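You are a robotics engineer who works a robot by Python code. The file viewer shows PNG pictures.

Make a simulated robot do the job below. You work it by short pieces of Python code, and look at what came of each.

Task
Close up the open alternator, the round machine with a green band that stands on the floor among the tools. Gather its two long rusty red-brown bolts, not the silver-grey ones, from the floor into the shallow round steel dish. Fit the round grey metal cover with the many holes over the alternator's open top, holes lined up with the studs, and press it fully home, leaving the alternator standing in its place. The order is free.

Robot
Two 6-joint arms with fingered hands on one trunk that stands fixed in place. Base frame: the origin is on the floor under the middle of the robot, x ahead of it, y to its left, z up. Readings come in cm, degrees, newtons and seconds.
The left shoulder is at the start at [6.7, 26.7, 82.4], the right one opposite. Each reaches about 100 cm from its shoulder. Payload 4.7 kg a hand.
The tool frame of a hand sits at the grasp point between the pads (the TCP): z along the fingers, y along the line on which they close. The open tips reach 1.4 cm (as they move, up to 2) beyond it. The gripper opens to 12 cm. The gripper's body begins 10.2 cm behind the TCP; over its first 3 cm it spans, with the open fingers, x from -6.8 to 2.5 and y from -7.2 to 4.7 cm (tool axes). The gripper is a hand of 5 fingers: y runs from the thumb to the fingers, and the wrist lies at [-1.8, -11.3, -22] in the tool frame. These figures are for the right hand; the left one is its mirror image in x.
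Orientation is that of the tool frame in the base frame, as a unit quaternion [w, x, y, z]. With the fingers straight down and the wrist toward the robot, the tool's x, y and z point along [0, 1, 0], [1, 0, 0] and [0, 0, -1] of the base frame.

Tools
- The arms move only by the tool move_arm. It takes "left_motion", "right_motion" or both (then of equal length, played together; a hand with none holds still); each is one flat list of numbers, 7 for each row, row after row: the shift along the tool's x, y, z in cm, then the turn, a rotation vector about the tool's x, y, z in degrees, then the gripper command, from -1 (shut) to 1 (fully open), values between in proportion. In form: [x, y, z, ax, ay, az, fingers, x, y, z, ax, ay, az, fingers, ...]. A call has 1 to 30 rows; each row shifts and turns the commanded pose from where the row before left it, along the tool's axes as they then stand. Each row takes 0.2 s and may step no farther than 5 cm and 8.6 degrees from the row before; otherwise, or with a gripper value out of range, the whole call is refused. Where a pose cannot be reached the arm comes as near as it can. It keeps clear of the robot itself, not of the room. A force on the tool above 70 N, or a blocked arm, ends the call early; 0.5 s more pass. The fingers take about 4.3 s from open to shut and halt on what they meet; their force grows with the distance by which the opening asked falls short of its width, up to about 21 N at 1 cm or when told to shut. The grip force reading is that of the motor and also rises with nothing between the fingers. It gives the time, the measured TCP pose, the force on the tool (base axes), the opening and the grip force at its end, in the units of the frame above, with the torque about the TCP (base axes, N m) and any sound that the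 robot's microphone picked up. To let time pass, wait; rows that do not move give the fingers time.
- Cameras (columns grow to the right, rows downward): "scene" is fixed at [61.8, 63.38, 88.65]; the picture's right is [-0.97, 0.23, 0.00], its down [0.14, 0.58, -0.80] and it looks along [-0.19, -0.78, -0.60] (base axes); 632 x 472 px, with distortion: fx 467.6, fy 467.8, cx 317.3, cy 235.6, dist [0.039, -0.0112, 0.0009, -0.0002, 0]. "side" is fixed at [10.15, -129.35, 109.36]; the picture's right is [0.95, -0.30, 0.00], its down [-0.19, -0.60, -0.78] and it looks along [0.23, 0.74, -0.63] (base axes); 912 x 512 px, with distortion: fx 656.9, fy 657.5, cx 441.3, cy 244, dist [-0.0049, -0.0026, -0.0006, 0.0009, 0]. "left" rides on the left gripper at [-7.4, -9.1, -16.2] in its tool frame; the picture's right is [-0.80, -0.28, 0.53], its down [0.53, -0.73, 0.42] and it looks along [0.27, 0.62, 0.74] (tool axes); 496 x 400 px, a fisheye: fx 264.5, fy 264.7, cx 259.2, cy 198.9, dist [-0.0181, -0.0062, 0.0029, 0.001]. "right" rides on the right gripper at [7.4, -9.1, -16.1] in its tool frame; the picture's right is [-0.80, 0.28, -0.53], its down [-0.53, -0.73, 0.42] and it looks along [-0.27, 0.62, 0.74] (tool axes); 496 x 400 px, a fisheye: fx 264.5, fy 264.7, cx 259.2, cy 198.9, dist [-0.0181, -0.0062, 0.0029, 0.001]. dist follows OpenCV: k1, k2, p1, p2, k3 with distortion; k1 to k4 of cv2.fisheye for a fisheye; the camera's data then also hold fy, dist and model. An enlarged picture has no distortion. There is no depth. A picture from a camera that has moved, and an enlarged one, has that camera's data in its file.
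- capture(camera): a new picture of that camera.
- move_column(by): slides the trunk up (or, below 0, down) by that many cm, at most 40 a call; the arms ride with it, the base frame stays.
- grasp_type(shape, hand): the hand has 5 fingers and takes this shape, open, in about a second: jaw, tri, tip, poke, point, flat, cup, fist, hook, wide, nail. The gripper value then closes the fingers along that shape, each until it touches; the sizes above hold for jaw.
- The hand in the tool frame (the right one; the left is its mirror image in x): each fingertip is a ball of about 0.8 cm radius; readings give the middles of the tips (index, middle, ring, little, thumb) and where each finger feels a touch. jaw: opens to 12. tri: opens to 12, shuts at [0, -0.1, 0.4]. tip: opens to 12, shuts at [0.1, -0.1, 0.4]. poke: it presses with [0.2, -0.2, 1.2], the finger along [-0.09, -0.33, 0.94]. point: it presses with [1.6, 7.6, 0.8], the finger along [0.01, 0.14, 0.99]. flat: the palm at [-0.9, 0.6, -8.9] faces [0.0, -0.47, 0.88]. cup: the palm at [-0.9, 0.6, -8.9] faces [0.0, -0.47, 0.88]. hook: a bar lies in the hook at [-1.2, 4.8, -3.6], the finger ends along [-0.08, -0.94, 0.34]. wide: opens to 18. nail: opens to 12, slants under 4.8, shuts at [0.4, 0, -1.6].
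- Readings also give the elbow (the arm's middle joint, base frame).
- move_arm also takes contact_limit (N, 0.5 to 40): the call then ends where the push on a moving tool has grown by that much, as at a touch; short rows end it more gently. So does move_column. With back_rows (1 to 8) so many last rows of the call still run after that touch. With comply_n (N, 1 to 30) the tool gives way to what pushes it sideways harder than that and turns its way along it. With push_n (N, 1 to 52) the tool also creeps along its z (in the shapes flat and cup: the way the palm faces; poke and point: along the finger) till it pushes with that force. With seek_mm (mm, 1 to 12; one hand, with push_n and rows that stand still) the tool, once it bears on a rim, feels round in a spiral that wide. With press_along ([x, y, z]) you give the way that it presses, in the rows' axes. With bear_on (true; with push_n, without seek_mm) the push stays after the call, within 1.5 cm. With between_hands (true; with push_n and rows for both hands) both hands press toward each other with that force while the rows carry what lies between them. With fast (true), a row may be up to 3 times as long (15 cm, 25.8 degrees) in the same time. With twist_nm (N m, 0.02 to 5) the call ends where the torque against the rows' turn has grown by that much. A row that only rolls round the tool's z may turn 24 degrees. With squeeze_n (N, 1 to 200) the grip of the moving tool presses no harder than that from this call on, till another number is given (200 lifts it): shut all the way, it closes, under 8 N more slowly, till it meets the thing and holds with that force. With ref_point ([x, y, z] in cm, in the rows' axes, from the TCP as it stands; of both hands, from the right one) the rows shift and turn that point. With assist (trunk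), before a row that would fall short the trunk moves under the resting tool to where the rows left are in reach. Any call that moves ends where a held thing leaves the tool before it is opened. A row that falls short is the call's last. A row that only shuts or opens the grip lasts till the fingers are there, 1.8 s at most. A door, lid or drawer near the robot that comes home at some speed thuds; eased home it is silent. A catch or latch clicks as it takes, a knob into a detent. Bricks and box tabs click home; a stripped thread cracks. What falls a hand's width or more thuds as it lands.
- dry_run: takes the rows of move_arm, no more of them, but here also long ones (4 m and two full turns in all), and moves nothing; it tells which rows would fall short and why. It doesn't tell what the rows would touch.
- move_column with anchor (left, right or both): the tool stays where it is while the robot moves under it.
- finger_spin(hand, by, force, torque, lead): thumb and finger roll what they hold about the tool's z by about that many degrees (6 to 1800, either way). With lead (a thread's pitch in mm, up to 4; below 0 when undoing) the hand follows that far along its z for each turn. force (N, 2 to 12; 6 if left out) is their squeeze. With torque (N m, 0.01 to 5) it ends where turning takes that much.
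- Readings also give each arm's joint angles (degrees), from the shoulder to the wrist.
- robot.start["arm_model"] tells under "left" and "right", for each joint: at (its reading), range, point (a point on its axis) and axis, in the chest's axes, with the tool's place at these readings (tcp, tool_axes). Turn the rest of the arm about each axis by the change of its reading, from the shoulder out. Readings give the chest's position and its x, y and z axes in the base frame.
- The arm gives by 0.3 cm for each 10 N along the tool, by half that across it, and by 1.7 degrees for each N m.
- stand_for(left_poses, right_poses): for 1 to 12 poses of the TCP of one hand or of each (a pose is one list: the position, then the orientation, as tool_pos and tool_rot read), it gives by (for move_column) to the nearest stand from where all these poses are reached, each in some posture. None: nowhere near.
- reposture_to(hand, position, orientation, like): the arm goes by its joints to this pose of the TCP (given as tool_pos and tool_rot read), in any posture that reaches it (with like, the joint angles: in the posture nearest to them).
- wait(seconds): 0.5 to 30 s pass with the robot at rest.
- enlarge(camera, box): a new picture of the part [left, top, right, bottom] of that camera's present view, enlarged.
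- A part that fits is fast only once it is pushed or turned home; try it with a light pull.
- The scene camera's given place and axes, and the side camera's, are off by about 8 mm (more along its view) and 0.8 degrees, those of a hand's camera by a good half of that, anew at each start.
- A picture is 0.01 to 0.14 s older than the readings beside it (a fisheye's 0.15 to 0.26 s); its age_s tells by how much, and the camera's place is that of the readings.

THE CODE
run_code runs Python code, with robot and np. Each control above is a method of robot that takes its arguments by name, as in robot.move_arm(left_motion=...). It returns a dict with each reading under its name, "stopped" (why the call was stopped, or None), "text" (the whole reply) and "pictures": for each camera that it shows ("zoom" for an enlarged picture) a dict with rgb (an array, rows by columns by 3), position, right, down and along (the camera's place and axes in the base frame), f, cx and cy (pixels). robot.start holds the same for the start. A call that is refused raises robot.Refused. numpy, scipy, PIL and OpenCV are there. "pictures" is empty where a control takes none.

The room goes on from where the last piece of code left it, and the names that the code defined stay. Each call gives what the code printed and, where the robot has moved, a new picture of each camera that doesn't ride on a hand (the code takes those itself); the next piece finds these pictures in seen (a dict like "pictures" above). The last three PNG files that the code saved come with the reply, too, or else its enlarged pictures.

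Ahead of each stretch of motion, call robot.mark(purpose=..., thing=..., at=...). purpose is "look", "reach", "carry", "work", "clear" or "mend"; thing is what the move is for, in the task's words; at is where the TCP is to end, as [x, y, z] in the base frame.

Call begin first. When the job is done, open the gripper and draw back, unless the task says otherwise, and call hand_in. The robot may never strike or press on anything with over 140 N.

Request:
begin()

```text
The code runs in /workdir/runs/start0.
t: 0.0
left_tool_pos: [44.12, 40.57, 40.08]
left_tool_rot: [0.001, 0.707, 0.707, -0.001]
left_contact_force: [0.3, 0.2, -0.6]
left_ft_torque: [-0.01, 0.0, 0.02]
left_grip_width: 11.97
left_grip_force: 0.1
left_shape: jaw
left_fingertips: [[-0.68, 6.83, 0.37], [1.35, 6.87, 0.5], [3.29, 6.97, 0.04], [5.15, 6.66, -2.18], [-0.02, -6.93, 0.31]]
left_joint angles: [-7.4, 41.1, 0.0, 134.1, 29.7, -82.3, 25.6]
left_elbow: [5.0, 54.81, 49.9]
right_tool_pos: [36.44, -44.38, 44.6]
right_tool_rot: [0.0, 0.707, 0.707, 0.0]
right_contact_force: [-0.9, 0.2, -0.4]
right_ft_torque: [-0.02, 0.0, -0.01]
right_grip_width: 11.96
right_grip_force: 0.0
right_shape: jaw
right_fingertips: [[0.66, 6.81, 0.36], [-1.28, 6.86, 0.46], [-3.35, 6.85, -0.02], [-5.14, 6.69, -2.18], [0.0, -6.86, 0.27]]
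right_joint angles: [-22.2, 66.1, 0.0, 143.3, 34.2, -66.7, 45.5]
right_elbow: [-1.3, -65.52, 66.09]
trunk travel left (down, up): [-30.0, 64.0]
chest position: [0.22, 0.02, 82.31]
chest axes: [[1.0, -0.0002, -0.0014], [0.0002, 1.0, 0.0004], [0.0014, -0.0004, 1.0]]
at 0 s; pictures: scene, side
```

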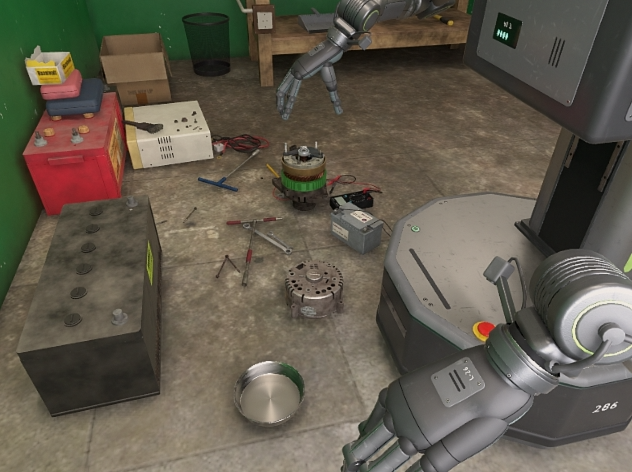

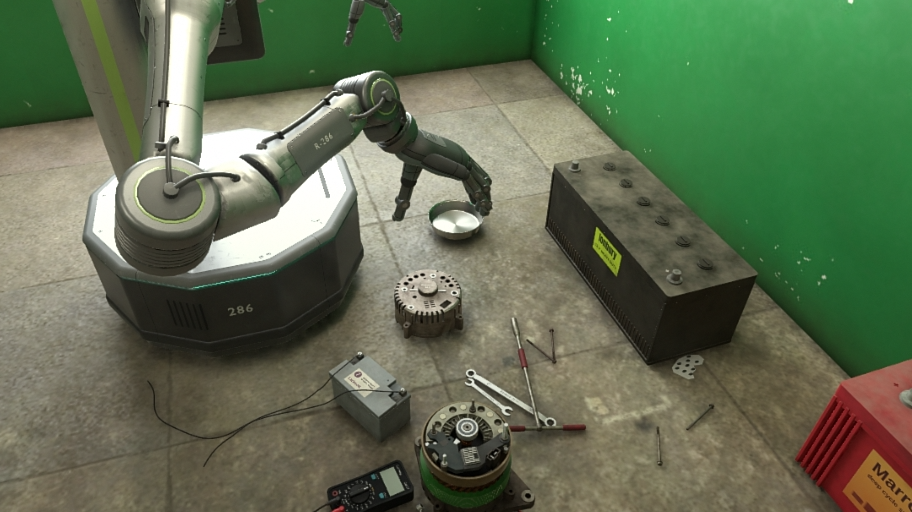

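```python
from PIL import Image
import cv2, json
print(robot.start.keys())
print(robot.start["arm_model"])
def save(p,name):
    Image.fromarray(np.asarray(p['rgb']).astype(np.uint8)).save(name)
def zoom(cam,box,name):
    r=robot.enlarge(camera=cam,box=box)
    p=r['pictures']['zoom']; save(p,name)
    return p
z1=zoom('side',[400,380,560,512],'z1.png')
z2=zoom('side',[380,255,480,345],'z2.png')
z3=zoom('scene',[260,130,350,220],'z3.png')
print({k:(v if k!='rgb' else v.shape) for k,v in z1.items()})
print({k:(v if k!='rgb' else v.shape) for k,v in robot.start['pictures']['side'].items()})
```

```text
dict_keys(['stopped', 'text', 't', 'left_tool_pos', 'left_tool_rot', 'left_contact_force', 'left_ft_torque', 'left_grip_width', 'left_grip_force', 'left_shape', 'left_fingertips', 'left_joint angles', 'left_elbow', 'right_tool_pos', 'right_tool_rot', 'right_contact_force', 'right_ft_torque', 'right_grip_width', 'right_grip_force', 'right_shape', 'right_fingertips', 'right_joint angles', 'right_elbow', 'trunk travel left (down, up)', 'chest position', 'chest axes', 'pictures', 'arm_model'])
{'left': {'at': [-7.41, 41.07, 0.0, 134.09, 29.66, -82.28, 25.61], 'range': [[-66.0, 170.0], [-23.0, 147.0], [0.0, 0.0], [2.0, 144.0], [-164.0, 164.0], [-115.0, 115.0], [-172.0, 172.0]], 'point': [[6.88, 19.16, 0.04], [6.6, 26.71, 0.05], [5.1, 35.09, -9.52], [4.82, 54.77, -32.24], [15.06, 51.91, -29.74], [32.66, 42.43, -20.16], [35.98, 42.43, -24.55]], 'axis': [[0.0004, -0.9554, -0.2952], [0.9918, 0.0381, -0.1218], [0.0, 0.0, 0.0], [-0.0513, -0.7552, -0.6535], [-0.7937, 0.4279, -0.4323], [-0.3444, -0.902, -0.2605], [-0.6034, 0.0001, 0.7975]], 'slides': [False, False, False, False, False, False, False], 'tcp': [44.05, 40.64, -42.17], 'tool_axes': [[-0.0002, 1.0, -0.0003], [1.0, 0.0002, 0.002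], [0.002, -0.0003, -1.0]]}, 'right': {'at': [-22.16, 66.09, 0.0, 143.3, 34.19, -66.74, 45.47], 'range': [[-66.0, 170.0], [-23.0, 147.0], [0.0, 0.0], [2.0, 144.0], [-164.0, 164.0], [-115.0, 115.0], [-172.0, 172.0]], 'point': [[6.88, -19.1, 0.05], [6.04, -26.6, 0.21], [2.87, -38.13, -4.39], [-1.52, -65.39, -16.28], [8.25, -60.59, -17.14], [24.93, -46.07, -15.52], [28.24, -46.07, -19.9]], 'axis': [[-0.0004, -0.9552, 0.2959], [-0.9266, 0.1116, 0.3591], [0.0, 0.0, 0.0], [0.2831, -0.4215, 0.8615], [0.7522, 0.6549, 0.0732], [0.5685, -0.7011, 0.4304], [0.6031, -0.0006, -0.7977]], 'slides': [False, False, False, False, False, False, False], 'tcp': [36.31, -44.3, -37.53], 'tool_axes': [[0.0002, 1.0, -0.0006], [1.0, -0.0002, 0.0016], [0.0016, -0.0006, -1.0]]}}
{'position': array([  10.15, -129.35,  109.36]), 'right': array([ 0.9537, -0.3008,  0.    ]), 'down': array([-0.1884, -0.5974, -0.7795]), 'along': array([ 0.2345,  0.7434, -0.6264]), 'f': 2551.8, 'cx': 305.9, 'cy': -528.4, 'age_s': 0.087, 'rgb': (514, 912, 3)}
{'position': array([  10.15, -129.35,  109.36]), 'right': array([ 0.9537, -0.3008,  0.    ]), 'down': array([-0.1884, -0.5974, -0.7795]), 'along': array([ 0.2345,  0.7434, -0.6264]), 'f': 656.9, 'cx': 441.3, 'cy': 244.0, 'fy': 657.5, 'dist': array([-0.0049, -0.0026, -0.0006,  0.0009,  0.    ]), 'model': 'radial', 'age_s': 0.087, 'rgb': (512, 912, 3)}
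at 0 s; pictures: z1.png, z2.png, z3.png
```

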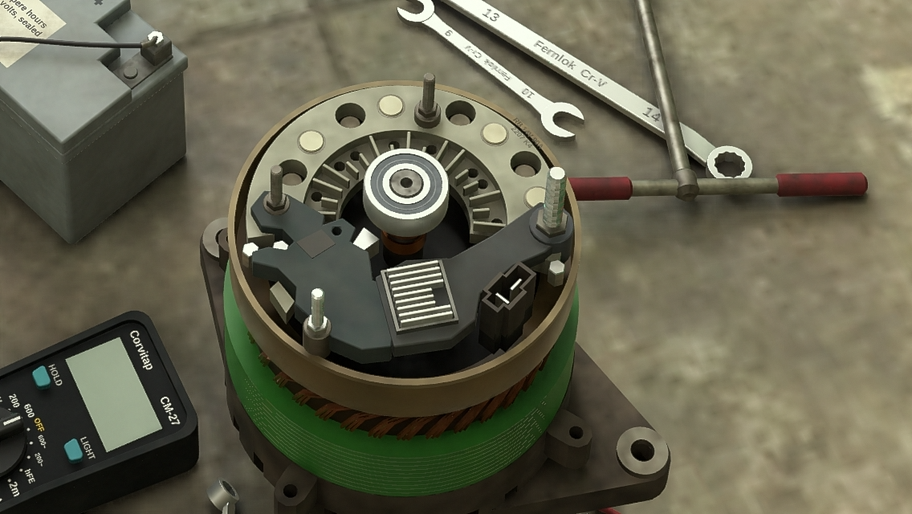

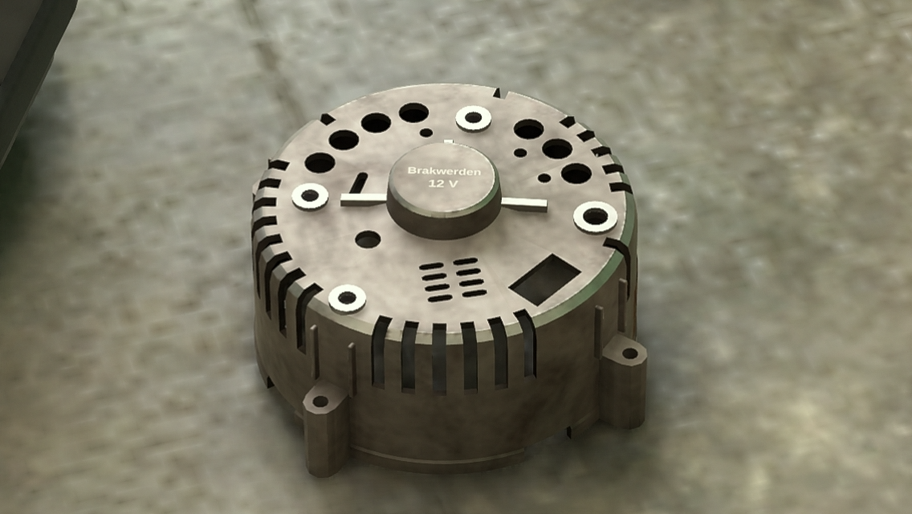

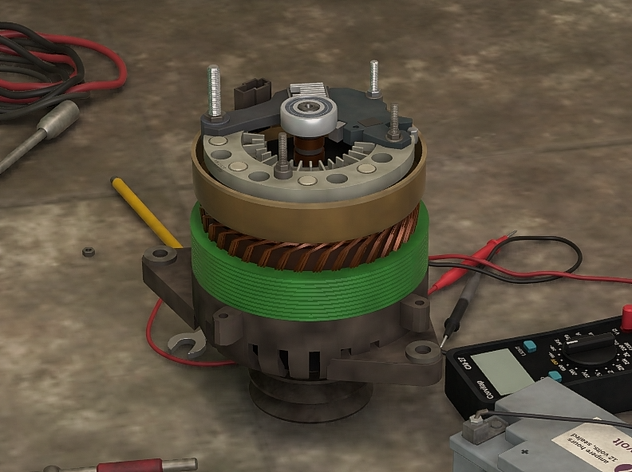

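```python
z4=zoom('scene',[270,250,360,330],'z4.png')
z5=zoom('side',[490,305,590,375],'z5.png')
z6=zoom('side',[630,390,740,475],'z6.png')
```

```text
at 0 s; pictures: z4.png, z5.png, z6.png
```

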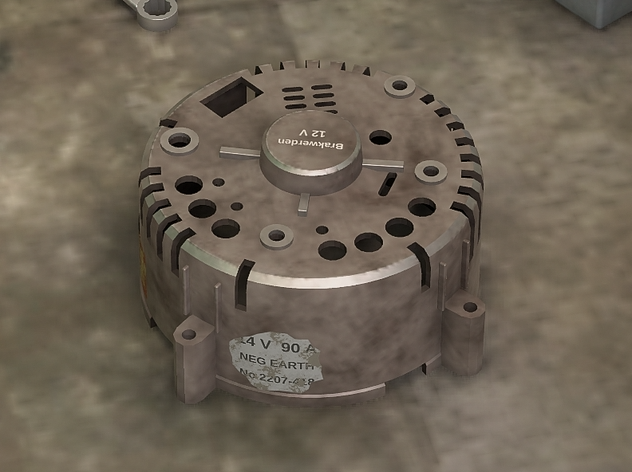

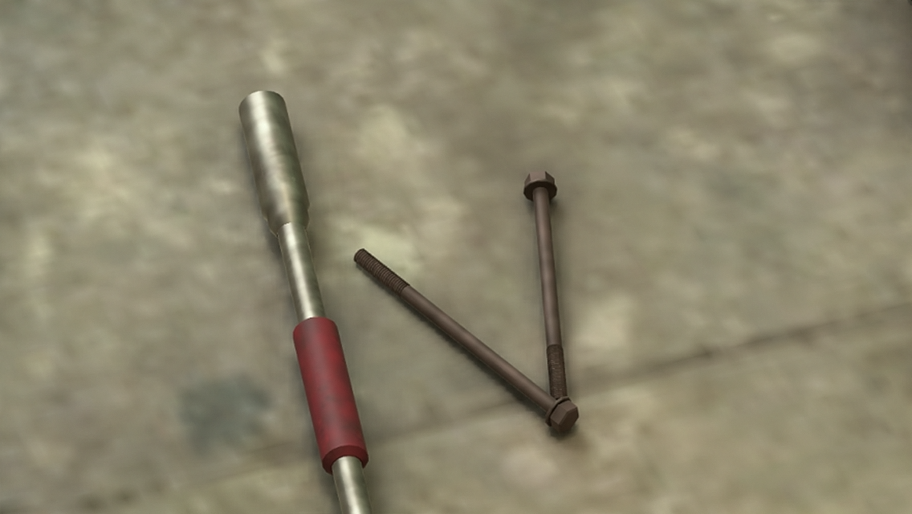

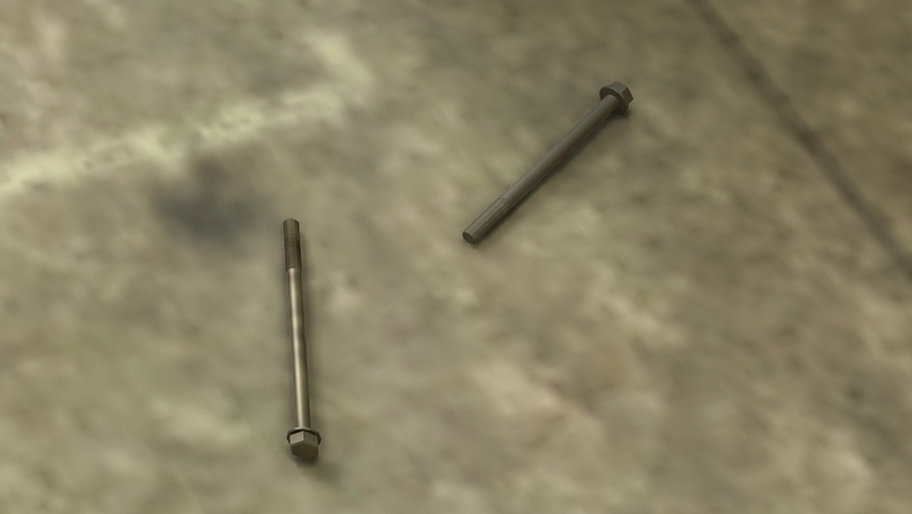

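```python
z7=zoom('scene',[195,235,275,295],'z7.png')
z8=zoom('scene',[140,185,220,245],'z8.png')
z9=zoom('scene',[215,350,325,435],'z9.png')
```

```text
at 0 s; pictures: z7.png, z8.png, z9.png
```

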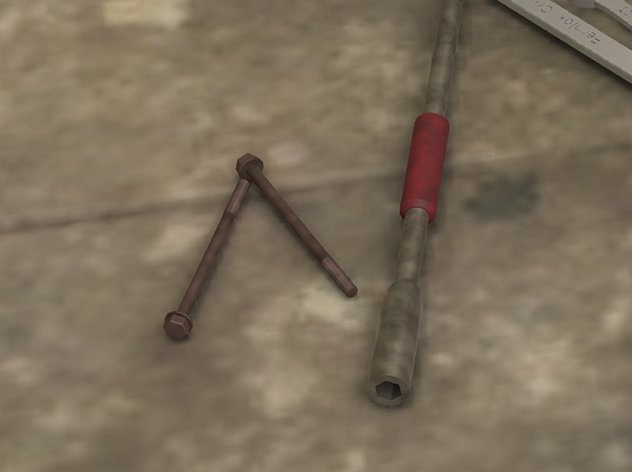

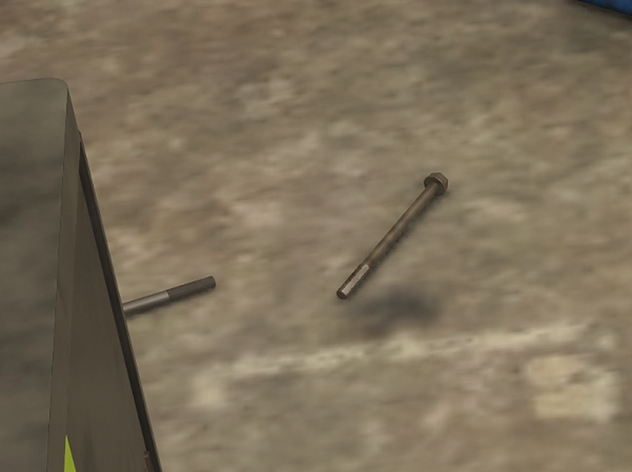

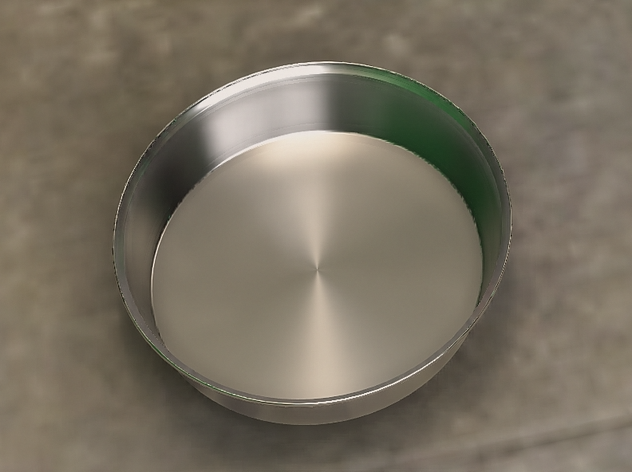

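```python
np.set_printoptions(precision=2,suppress=True)
def ray(p,u,v):
    R=np.array([p['right'],p['down'],p['along']],float)
    if 'dist' in p and p.get('dist') is not None:
        K=np.array([[p['f'],0,p['cx']],[0,p.get('fy',p['f']),p['cy']],[0,0,1.]])
        pts=np.array([[[u,v]]],float)
        if 'fish' in str(p.get('model')):
            x,y=cv2.fisheye.undistortPoints(pts,K,np.array(p['dist'],float)[:4])[0,0]
        else:
            x,y=cv2.undistortPoints(pts,K,np.array(p['dist'],float))[0,0]
    else:
        x=(u-p['cx'])/p['f'];y=(v-p['cy'])/p['f']
    d=np.array([x,y,1.])@R
    return np.array(p['position'],float),d/np.linalg.norm(d)
def onz(p,u,v,z):
    o,d=ray(p,u,v); return o+d*(z-o[2])/d[2]
def tri(*obs):
    A=np.zeros((3,3));b=np.zeros(3);rs=[ray(*o) for o in obs]
    for o,d in rs:
        M=np.eye(3)-np.outer(d,d);A+=M;b+=M@o
    X=np.linalg.solve(A,b)
    return X,np.array([np.linalg.norm(np.cross(X-o,d)) for o,d in rs])
pairs={
'alt_big':((z1,557,172),(z3,214,67)),
'alt_N':((z1,429,76),(z3,282.5,134)),
'alt_W':((z1,276,169),(z3,394.5,105)),
'alt_SW':((z1,317.5,292),(z3,375,62)),
'alt_c':((z1,406,180),(z3,309,106)),
'cov_big':((z2,595,216),(z4,179.5,139.5)),
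'cov_N':((z2,473.5,117.5),(z4,276.5,235.5)),
'cov_W':((z2,309.5,195.5),(z4,431,171)),
'cov_SW':((z2,347,297.5),(z4,399.5,85)),
'cov_c':((z2,444,176),(z4,311,139)),
'b1_head':((z5,564,415),(z7,249,166)),
'b1_tip':((z5,359,255),(z7,352,291)),
'b2_head':((z5,540,183),(z7,178,326)),
'b2_thr':((z5,555,347),(z7,229,214)),
'sock':((z5,261,99),(z7,388,390)),
'red1':((z5,314,326),(z7,418,210)),
'g1head':((z6,304,444),(z8,436,183)),
'g1tip':((z6,291,222),(z8,342,294)),
'g2tip':((z6,469,237),(z8,213,282)),
}
for k,v in pairs.items(): print(k,*tri(*v))
print(onz(z9,317,269,0.2))
zd=zoom('side',[415,185,505,250],'zd.png')
```

```text
alt_big [ 39.25 -72.73  22.71] [0.57 0.57]
alt_N [ 36.38 -65.72  21.36] [0.64 0.64]
alt_W [ 28.88 -68.23  21.22] [0.71 0.71]
alt_SW [ 28.71 -74.24  21.24] [0.67 0.67]
alt_c [ 33.86 -70.03  20.82] [0.65 0.65]
cov_big [ 46.34 -26.82   8.01] [0.73 0.73]
cov_N [ 43.49 -19.87   8.05] [0.77 0.77]
cov_W [ 35.99 -22.38   7.97] [0.85 0.85]
cov_SW [ 35.88 -28.32   7.91] [0.84 0.84]
cov_c [ 40.98 -24.17   9.26] [0.78 0.78]
b1_head [ 62.48 -46.67   1.04] [0.61 0.61]
b1_tip [ 59.39 -38.87   0.87] [0.66 0.66]
b2_head [ 65.68 -38.03   1.21] [0.58 0.58]
b2_thr [ 63.42 -44.11   0.97] [0.62 0.62]
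sock [ 58.73 -32.51   1.64] [0.66 0.66]
red1 [ 56.6  -41.83   1.73] [0.66 0.66]
g1head [ 70.64 -75.09   0.83] [0.61 0.61]
g1tip [ 74.72 -67.74   0.7 ] [0.56 0.56]
g2tip [ 79.95 -69.94   0.64] [0.54 0.54]
[57.76  2.67  0.2 ]
at 0 s; pictures: zd.png
```

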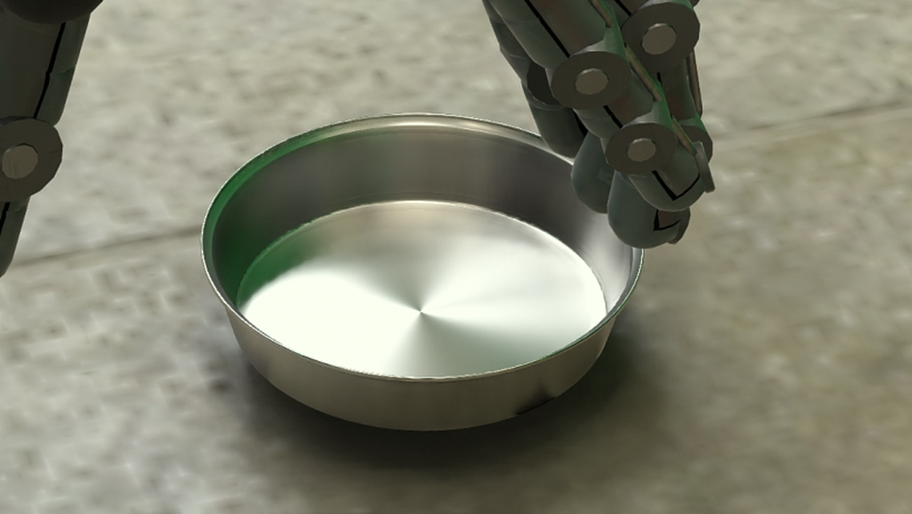

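```python
def cap(cam,name=None):
    r=robot.capture(camera=cam); p=r['pictures'][cam]
    if name: save(p,name)
    return p
hr0=cap('right','hr0.png'); hl0=cap('left','hl0.png')
print({k:(v if k!='rgb' else v.shape) for k,v in hr0.items()})
print(tri((z9,317,269),(zd,421,312)))
```

```text
{'position': array([ 27.39, -37.  ,  60.85]), 'right': array([ 0.28, -0.8 ,  0.52]), 'down': array([-0.73, -0.53, -0.43]), 'along': array([ 0.62, -0.26, -0.74]), 'f': 264.5, 'cx': 259.2, 'cy': 198.9, 'fy': 264.7, 'dist': array([-0.02, -0.01,  0.  ,  0.  ]), 'model': 'fisheye', 'age_s': 0.192, 'rgb': (400, 496, 3)}
(array([57.15,  4.4 ,  2.38]), array([0.73, 0.73]))
at 0 s; pictures: hr0.png, hl0.png
```

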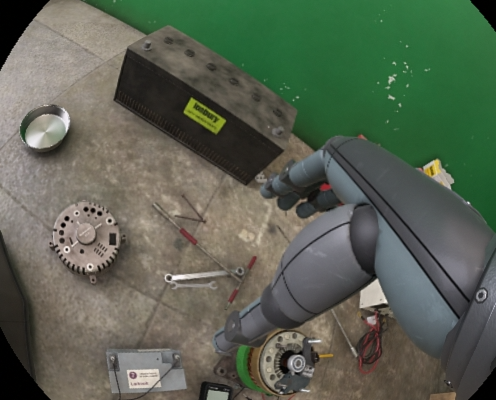

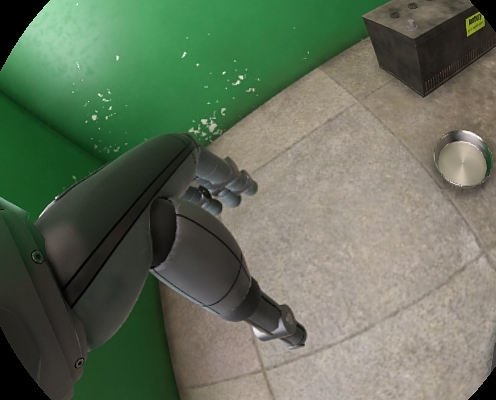

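```python
h1=zoom('right',[35,195,140,290],'h1.png')
h2=zoom('right',[235,320,335,400],'h2.png')
h3=zoom('right',[140,180,230,255],'h3.png')
for h in (h1,h2,h3): print({k:(v if k!='rgb' else v.shape) for k,v in h.items()})
```

```text
{'position': array([ 27.39, -37.  ,  60.85]), 'right': array([ 0.28, -0.8 ,  0.52]), 'down': array([-0.73, -0.53, -0.43]), 'along': array([ 0.62, -0.26, -0.74]), 'f': 652.1, 'cx': 812.7, 'cy': 89.3, 'age_s': 0.192, 'rgb': (496, 496, 3)}
{'position': array([ 27.39, -37.  ,  60.85]), 'right': array([ 0.28, -0.8 ,  0.52]), 'down': array([-0.73, -0.53, -0.43]), 'along': array([ 0.62, -0.26, -0.74]), 'f': 965.8, 'cx': 120.5, 'cy': -479.8, 'age_s': 0.192, 'rgb': (496, 496, 3)}
{'position': array([ 27.39, -37.  ,  60.85]), 'right': array([ 0.28, -0.8 ,  0.52]), 'down': array([-0.73, -0.53, -0.43]), 'along': array([ 0.62, -0.26, -0.74]), 'f': 1292.3, 'cx': 639.5, 'cy': 147.1, 'age_s': 0.192, 'rgb': (496, 496, 3)}
at 0 s; pictures: h1.png, h2.png, h3.png
```

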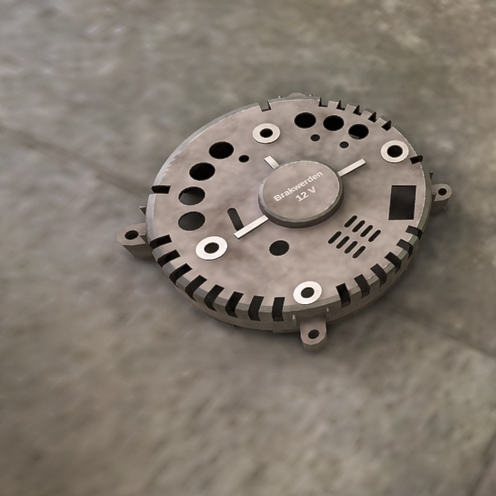

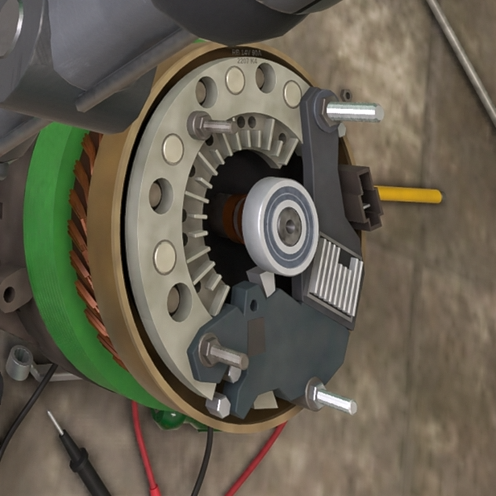

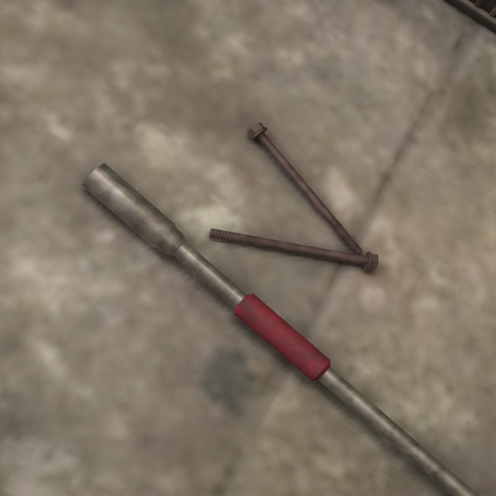

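```python
h4=zoom('right',[5,95,85,160],'h4.png')
l1=zoom('left',[416,125,496,195],'l1.png')
h5=zoom('right',[155,240,265,310],'h5.png')
```

```text
at 0 s; pictures: h4.png, l1.png, h5.png
```

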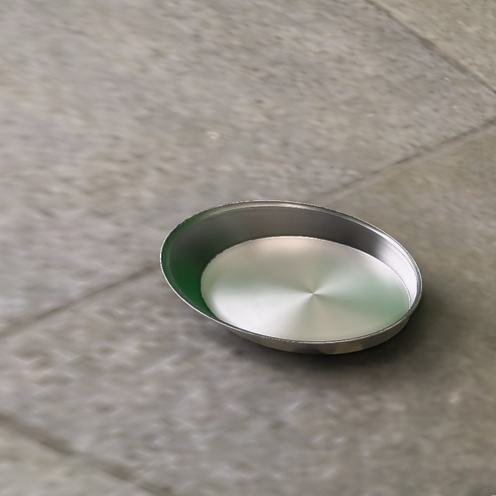

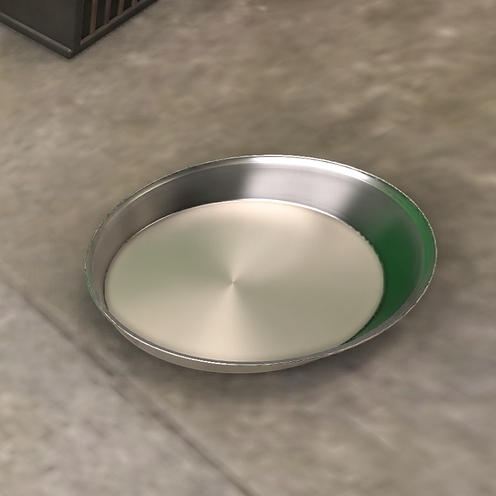

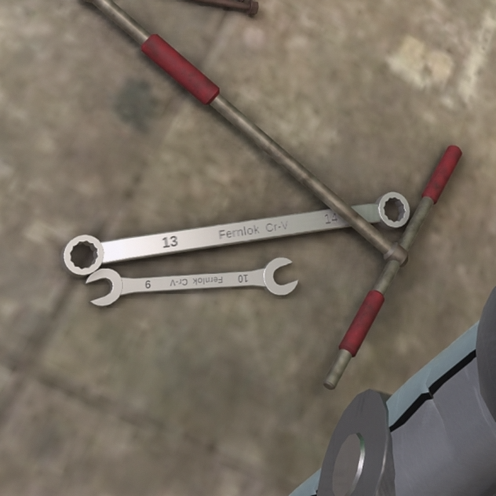

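```python
z10=zoom('side',[455,360,595,440],'z10.png')
z11=zoom('scene',[220,205,300,265],'z11.png')
z12=zoom('scene',[265,50,355,130],'z12.png')
```

```text
at 0 s; pictures: z10.png, z11.png, z12.png
```

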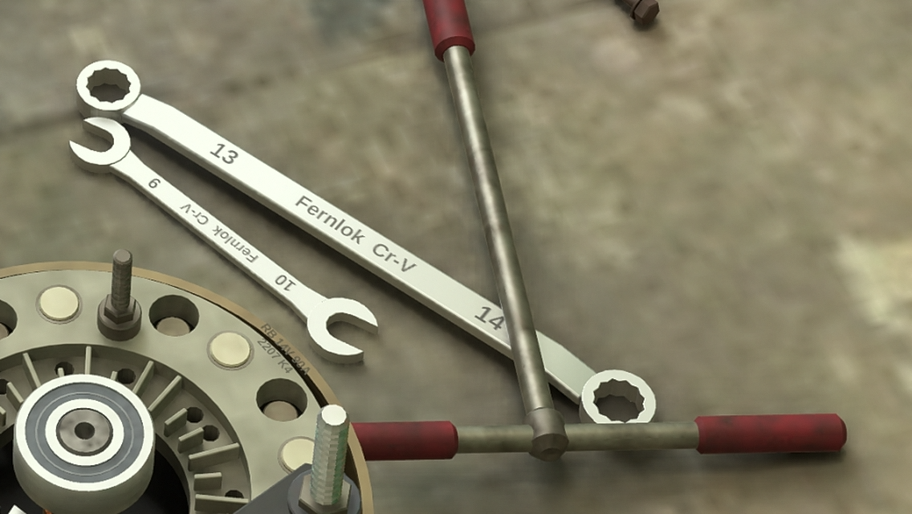

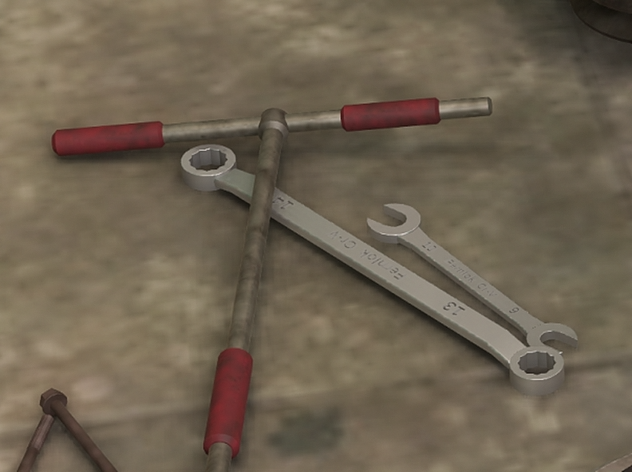

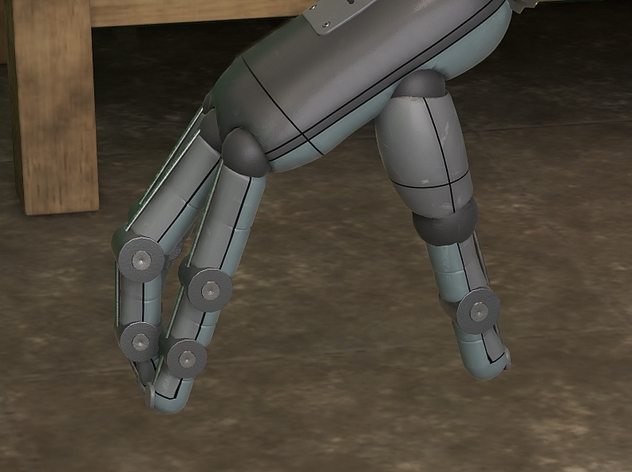

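```python
from scipy.spatial.transform import Rotation as Rot
def q2R(q): return Rot.from_quat([q[1],q[2],q[3],q[0]]).as_matrix()
def R2q(R):
    q=Rot.from_matrix(R).as_quat(); return [q[3],q[0],q[1],q[2]]
def proj(p,X):
    R=np.array([p['right'],p['down'],p['along']],float)
    c=R@(np.array(X,float)-np.array(p['position'],float))
    return np.array([p['f']*c[0]/c[2]+p['cx'],p['f']*c[1]/c[2]+p['cy']])
def tips(r,hand='right'):
    return np.array(r[hand+'_tool_pos'])+np.array(r[hand+'_fingertips'])@q2R(r[hand+'_tool_rot']).T
def overlay(p,pts,name,rad=None,scale=1):
    im=np.ascontiguousarray(np.asarray(p['rgb']).astype(np.uint8)).copy()
    if scale!=1: im=cv2.resize(im,None,fx=scale,fy=scale,interpolation=cv2.INTER_CUBIC)
    for X in pts:
        u=(proj(p,X)+0.5)*scale-0.5
        if not np.all(np.abs(u)<5000): continue
        cv2.drawMarker(im,(int(round(u[0])),int(round(u[1]))),(255,0,0),cv2.MARKER_CROSS,7,1)
        if rad:
            d=np.dot(np.array(X)-p['position'],p['along'])
            cv2.circle(im,(int(round(u[0])),int(round(u[1]))),int(rad*p['f']/d*scale),(255,255,0),1)
    Image.fromarray(im).save(name)
z13=zoom('side',[380,165,505,235],'z13.png')
z14=zoom('side',[330,0,420,50],'z14.png')
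T=tips(robot.start);TL=tips(robot.start,'left')
overlay(z12,T,'z12.png',0.8);overlay(z13,T,'z13.png',0.8);overlay(z14,TL,'z14.png',0.8)
print([proj(z12,t) for t in T]);print([proj(z13,t) for t in T]);print([proj(z14,t) for t in TL])
```

```text
[array([193.52, 378.37]), array([183.72, 362.91]), array([174.48, 333.21]), array([168.5 , 267.24]), array([512.22, 340.69])]
[array([695.29, 294.2 ]), array([725.62, 343.74]), array([757.27, 377.78]), array([782.59, 346.34]), array([136.92, 412.45])]
[array([682.67, 447.68]), array([665.56, 424.62]), array([650.69, 381.87]), array([619.14, 279.2 ]), array([173.02, 497.05])]
at 0 s; pictures: z12.png, z13.png, z14.png
```

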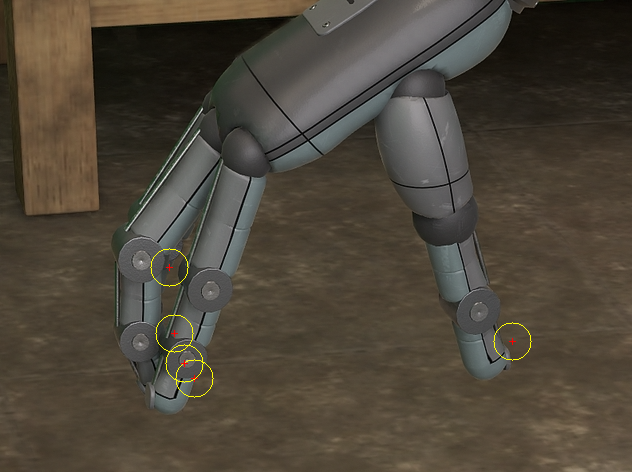

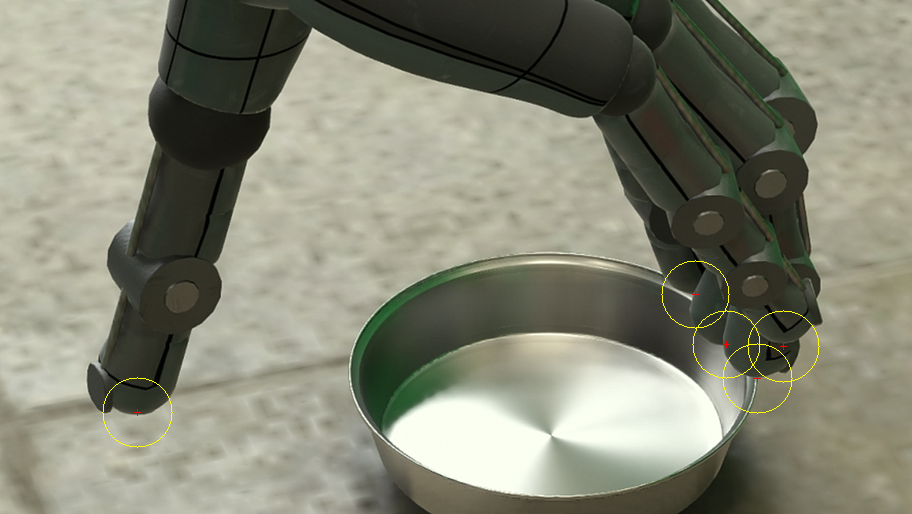

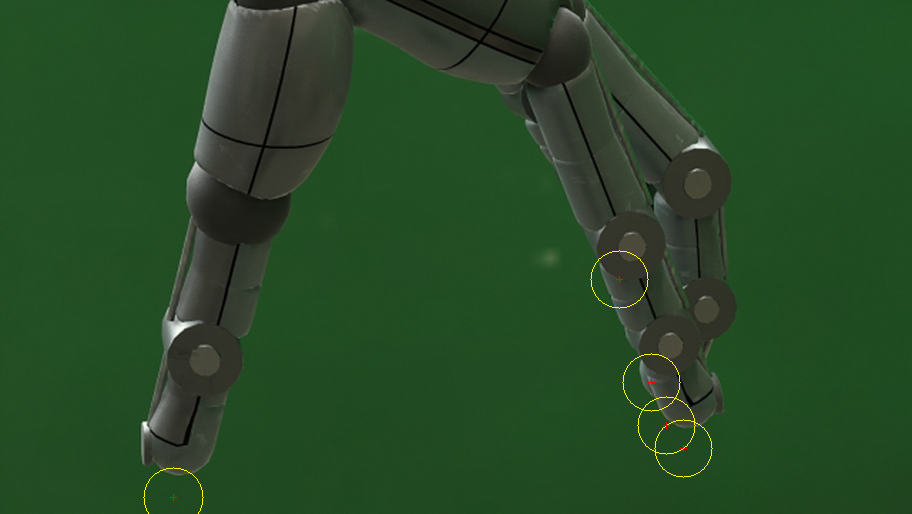

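```python
from scipy.optimize import least_squares
for p in (z1,z2,z5,z6,zd,z10,z13,z14): p['cam']='side'
for p in (z3,z4,z7,z8,z9,z11,z12): p['cam']='scene'
for p in (h1,h2,h3,h4,h5): p['cam']='right'
l1['cam']='left'
def zoom(cam,box,name=None):
    r=robot.enlarge(camera=cam,box=[int(b) for b in box])
    p=dict(r['pictures']['zoom']); p['cam']=cam
    if name: save(p,name)
    return p
OBS={k:[(p,u,v,1.5 if k[:3] in('alt','cov') else 3) for p,u,v in o] for k,o in pairs.items() if k not in('red1',)}
def add(k,p,u,v,s=1.5): OBS.setdefault(k,[]).append((p,u,v,s))
add('cov_big',h1,394.5,151);add('cov_N',h1,265.5,133);add('cov_W',h1,211.5,247.5);add('cov_SW',h1,307.5,292.5);add('cov_c',h1,302,191,2)
add('alt_big',h2,380,113.5);add('alt_N',h2,230,129.5);add('alt_W',h2,245,362);add('alt_SW',h2,353,408);add('alt_c',h2,290,226.5)
add('b1_head',h3,372,263,2);add('b1_tip',h3,211,234,2);add('b2_head',h3,256,130,2);add('sock',h3,94,175,3)
add('dish',z9,317,269);add('dish',zd,421,312);add('dish',h4,313,293);add('dish',l1,233.5,282)
add('r13',z10,108,85.5);add('r13',z11,537,362.5);add('r13',h5,84,255)
add('r14',z10,618,400);add('r14',z11,208.5,159);add('r14',h5,394,209.5)
ZP={'dish':(0.2,0.12),'b1_tip':(0.3,0.06),'g1tip':(0.3,0.06),'g2tip':(0.3,0.06),'b2_head':(0.6,0.1),'g1head':(0.6,0.1)}
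KNOWN=[(z12,483,359,T[4],4),(z12,168.5,396,T[0],4),(z13,139,377,T[4],5),(z13,763,342,T[2],6),(z14,179,443,TL[4],5),(z14,689,398,TL[0],5)]
CAMS=['scene','side','right','left']
CORR={c:np.zeros(6) for c in CAMS}
def orth(p):
    R=np.array([p['right'],p['down'],p['along']],float)
    U,_,V=np.linalg.svd(R);return U@V
def cc(p,c=None):
    c=CORR[p['cam']] if c is None else c
    if '_R' not in p: p['_R']=orth(p)
    R=p['_R']
    R2=Rot.from_rotvec(np.radians(c[3:])).as_matrix()@R
    q=dict(p);q['position']=np.array(p['position'])+c[:3]@R;q['right'],q['down'],q['along']=R2
    return q
def BA(verbose=True):
    keys=[k for k in OBS if len(OBS[k])>1]
    x0=np.concatenate([np.concatenate([CORR[c] for c in CAMS])]+[tri(*[(cc(o[0]),o[1],o[2]) for o in OBS[k]])[0] for k in keys])
    def res(x,lab=None):
        C={c:x[6*i:6*i+6] for i,c in enumerate(CAMS)};r=[];cache={}
        def g(p):
            if id(p) not in cache: cache[id(p)]=cc(p,C[p['cam']])
            return cache[id(p)]
        for c in CAMS:
            s=1 if c in('scene','side') else 0.55
            r+=list(C[c]/(s*np.array([.5,.5,.8,.5,.5,.5])))
        for i,k in enumerate(keys):
            X=x[24+3*i:27+3*i]
            for p,u,v,s in OBS[k]:
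                e=proj(g(p),X)-[u,v]; r+=list(e/s)
                if lab is not None: lab.append((k,p['cam'],e,s))
            if k in ZP: r.append((X[2]-ZP[k][0])/ZP[k][1])
        for p,u,v,X,s in KNOWN:
            e=proj(g(p),X)-[u,v]; r+=list(e/s)
            if lab is not None: lab.append(('known',p['cam'],e,s))
        return np.array(r)
    sol=least_squares(res,x0,loss='soft_l1',f_scale=2)
    x=sol.x
    for i,c in enumerate(CAMS): CORR[c]=x[6*i:6*i+6]
    P={k:x[24+3*i:27+3*i] for i,k in enumerate(keys)}
    sd=np.sqrt(np.diag(np.linalg.inv(sol.jac.T@sol.jac)))
    if verbose:
        print('cost',sol.cost,len(sol.fun)-len(x),CORR)
        for i,k in enumerate(keys): print(k,P[k],sd[24+3*i:27+3*i])
        lab=[];res(x,lab)
        for l in lab:
            if np.linalg.norm(l[2])>1.5*l[3]: print(l)
    return P
P=BA()
```

```text
cost 26.686922392903213 75 {'scene': array([ 0.67,  0.06, -1.66, -0.16, -0.35,  0.49]), 'side': array([-0.35,  0.14, -0.18,  0.36, -0.17,  0.35]), 'right': array([ 0.08, -0.28, -0.55,  0.1 , -0.62,  0.13]), 'left': array([ 0.09,  0.16, -0.16,  0.12, -0.12, -0.14])}
alt_big [ 38.39 -73.75  22.91] [0.13 0.2  0.1 ]
alt_N [ 35.46 -66.69  21.41] [0.13 0.18 0.11]
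alt_W [ 27.97 -69.29  21.44] [0.13 0.19 0.12]
alt_SW [ 27.84 -75.23  21.47] [0.13 0.2  0.12]
alt_c [ 32.98 -71.04  20.98] [0.13 0.19 0.11]
cov_big [ 45.5  -27.6    7.37] [0.14 0.15 0.1 ]
cov_N [ 42.6  -20.58   7.33] [0.14 0.15 0.11]
cov_W [ 35.03 -23.12   7.34] [0.13 0.15 0.12]
cov_SW [ 34.92 -29.12   7.36] [0.13 0.15 0.12]
cov_c [ 40.06 -24.96   8.63] [0.13 0.15 0.11]
b1_head [ 61.81 -47.51   0.51] [0.19 0.19 0.12]
b1_tip [ 58.68 -39.66   0.28] [0.18 0.18 0.06]
b2_head [ 65.06 -38.78   0.57] [0.19 0.18 0.08]
b2_thr [ 62.76 -44.89   0.38] [0.2  0.2  0.12]
sock [ 58.01 -33.32   0.93] [0.19 0.18 0.13]
g1head [ 70.02 -75.92   0.58] [0.23 0.25 0.08]
g1tip [ 74.18 -68.54   0.3 ] [0.24 0.24 0.06]
g2tip [ 79.44 -70.72   0.29] [0.25 0.25 0.06]
dish [56.46  4.1   1.08] [0.17 0.17 0.13]
r13 [ 43.39 -45.42   0.78] [0.16 0.17 0.1 ]
r14 [ 54.22 -61.65   0.84] [0.18 0.2  0.09]
at 0 s; pictures: none, as the robot has not moved
```

```python
del ZP['dish']
P=BA()
names=['big','N','W','SW','c']
def fit2d(A,B):
    a=A-A.mean(0);b=B-B.mean(0)
    th=np.arctan2((a[:,0]*b[:,1]-a[:,1]*b[:,0]).sum(),(a*b).sum())
    R=np.array([[np.cos(th),-np.sin(th)],[np.sin(th),np.cos(th)]])
    return np.degrees(th),b-a@R.T
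A=np.array([P['cov_'+n][:2] for n in names]);B=np.array([P['alt_'+n][:2] for n in names])
print(fit2d(A,B),A-A[4],B-B[4])
def circ(c,r,z,n=72): 
    a=np.linspace(0,2*np.pi,n,endpoint=False); return [np.array([c[0]+r*np.cos(t),c[1]+r*np.sin(t),z]) for t in a]
def draw(p,curves,name,scale=1.5):
    im=np.ascontiguousarray(np.asarray(p['rgb']).astype(np.uint8)).copy()
    im=cv2.resize(im,None,fx=scale,fy=scale,interpolation=cv2.INTER_CUBIC)
    q=cc(p);cols=[(255,0,0),(0,255,255),(255,255,0),(255,0,255),(0,128,255),(255,128,0),(255,255,255)]
    for i,c in enumerate(curves):
        for X in c:
            u=(proj(q,X)+.5)*scale-.5
            if np.all(np.abs(u)<5000): cv2.circle(im,(int(round(u[0])),int(round(u[1]))),1,cols[i%7],-1)
    Image.fromarray(im).save(name)
c=P['cov_c']
cv=[circ(c,2.1,c[2]-.15),circ(c,2.1,P['cov_N'][2]-.1),circ(c,7.1,0),circ(c,7.1,6.8)]
draw(z2,cv,'a.png');draw(z4,cv,'b.png')
c=P['alt_c']
draw(z3,[circ(c,6.7,18),circ(c,7,14),circ(c,7,11),circ(c,3.7,0)],'c.png',2)
```

```text
cost 13.301810831273366 74 {'scene': array([ 0.64, -0.28, -1.22, -0.04, -0.39,  0.59]), 'side': array([-0.2 ,  0.29,  0.18,  0.28, -0.08,  0.26]), 'right': array([ 0.09, -0.25, -0.45,  0.13, -0.49,  0.1 ]), 'left': array([ 0.13,  0.13, -0.29,  0.09, -0.2 , -0.12])}
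alt_big [ 38.35 -73.6   22.88] [0.13 0.2  0.1 ]
alt_N [ 35.43 -66.56  21.41] [0.13 0.18 0.11]
alt_W [ 27.96 -69.16  21.45] [0.13 0.19 0.12]
alt_SW [ 27.83 -75.07  21.46] [0.13 0.2  0.12]
alt_c [ 32.96 -70.9   20.97] [0.13 0.19 0.11]
cov_big [ 45.4  -27.59   7.51] [0.14 0.15 0.1 ]
cov_N [ 42.5  -20.6    7.49] [0.14 0.15 0.11]
cov_W [ 34.97 -23.13   7.5 ] [0.13 0.15 0.12]
cov_SW [ 34.86 -29.11   7.5 ] [0.13 0.15 0.12]
cov_c [ 39.98 -24.96   8.77] [0.13 0.15 0.11]
b1_head [ 61.64 -47.41   0.59] [0.19 0.19 0.11]
b1_tip [ 58.54 -39.58   0.31] [0.18 0.18 0.05]
b2_head [ 64.89 -38.71   0.62] [0.19 0.18 0.08]
b2_thr [ 62.59 -44.81   0.47] [0.2  0.2  0.12]
sock [ 57.86 -33.28   1.05] [0.18 0.18 0.12]
g1head [ 69.84 -75.73   0.58] [0.23 0.25 0.08]
g1tip [ 73.98 -68.37   0.31] [0.23 0.24 0.06]
g2tip [ 79.23 -70.55   0.29] [0.25 0.25 0.06]
dish [56.3   3.99  1.35] [0.17 0.17 0.13]
r13 [ 43.29 -45.34   0.9 ] [0.16 0.17 0.1 ]
r14 [ 54.09 -61.5    0.9 ] [0.18 0.2  0.09]
(np.float64(0.06677466462980998), array([[-0.01, -0.04],
       [-0.04,  0.01],
       [ 0.03, -0.04],
       [ 0.  ,  0.02],
       [ 0.01,  0.05]])) [[ 5.42 -2.63]
 [ 2.53  4.37]
 [-5.01  1.83]
 [-5.12 -4.15]
 [ 0.    0.  ]] [[ 5.4  -2.71]
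 [ 2.47  4.33]
 [-5.    1.74]
 [-5.12 -4.18]
 [ 0.    0.  ]]
at 0 s; pictures: a.png, b.png, c.png
```

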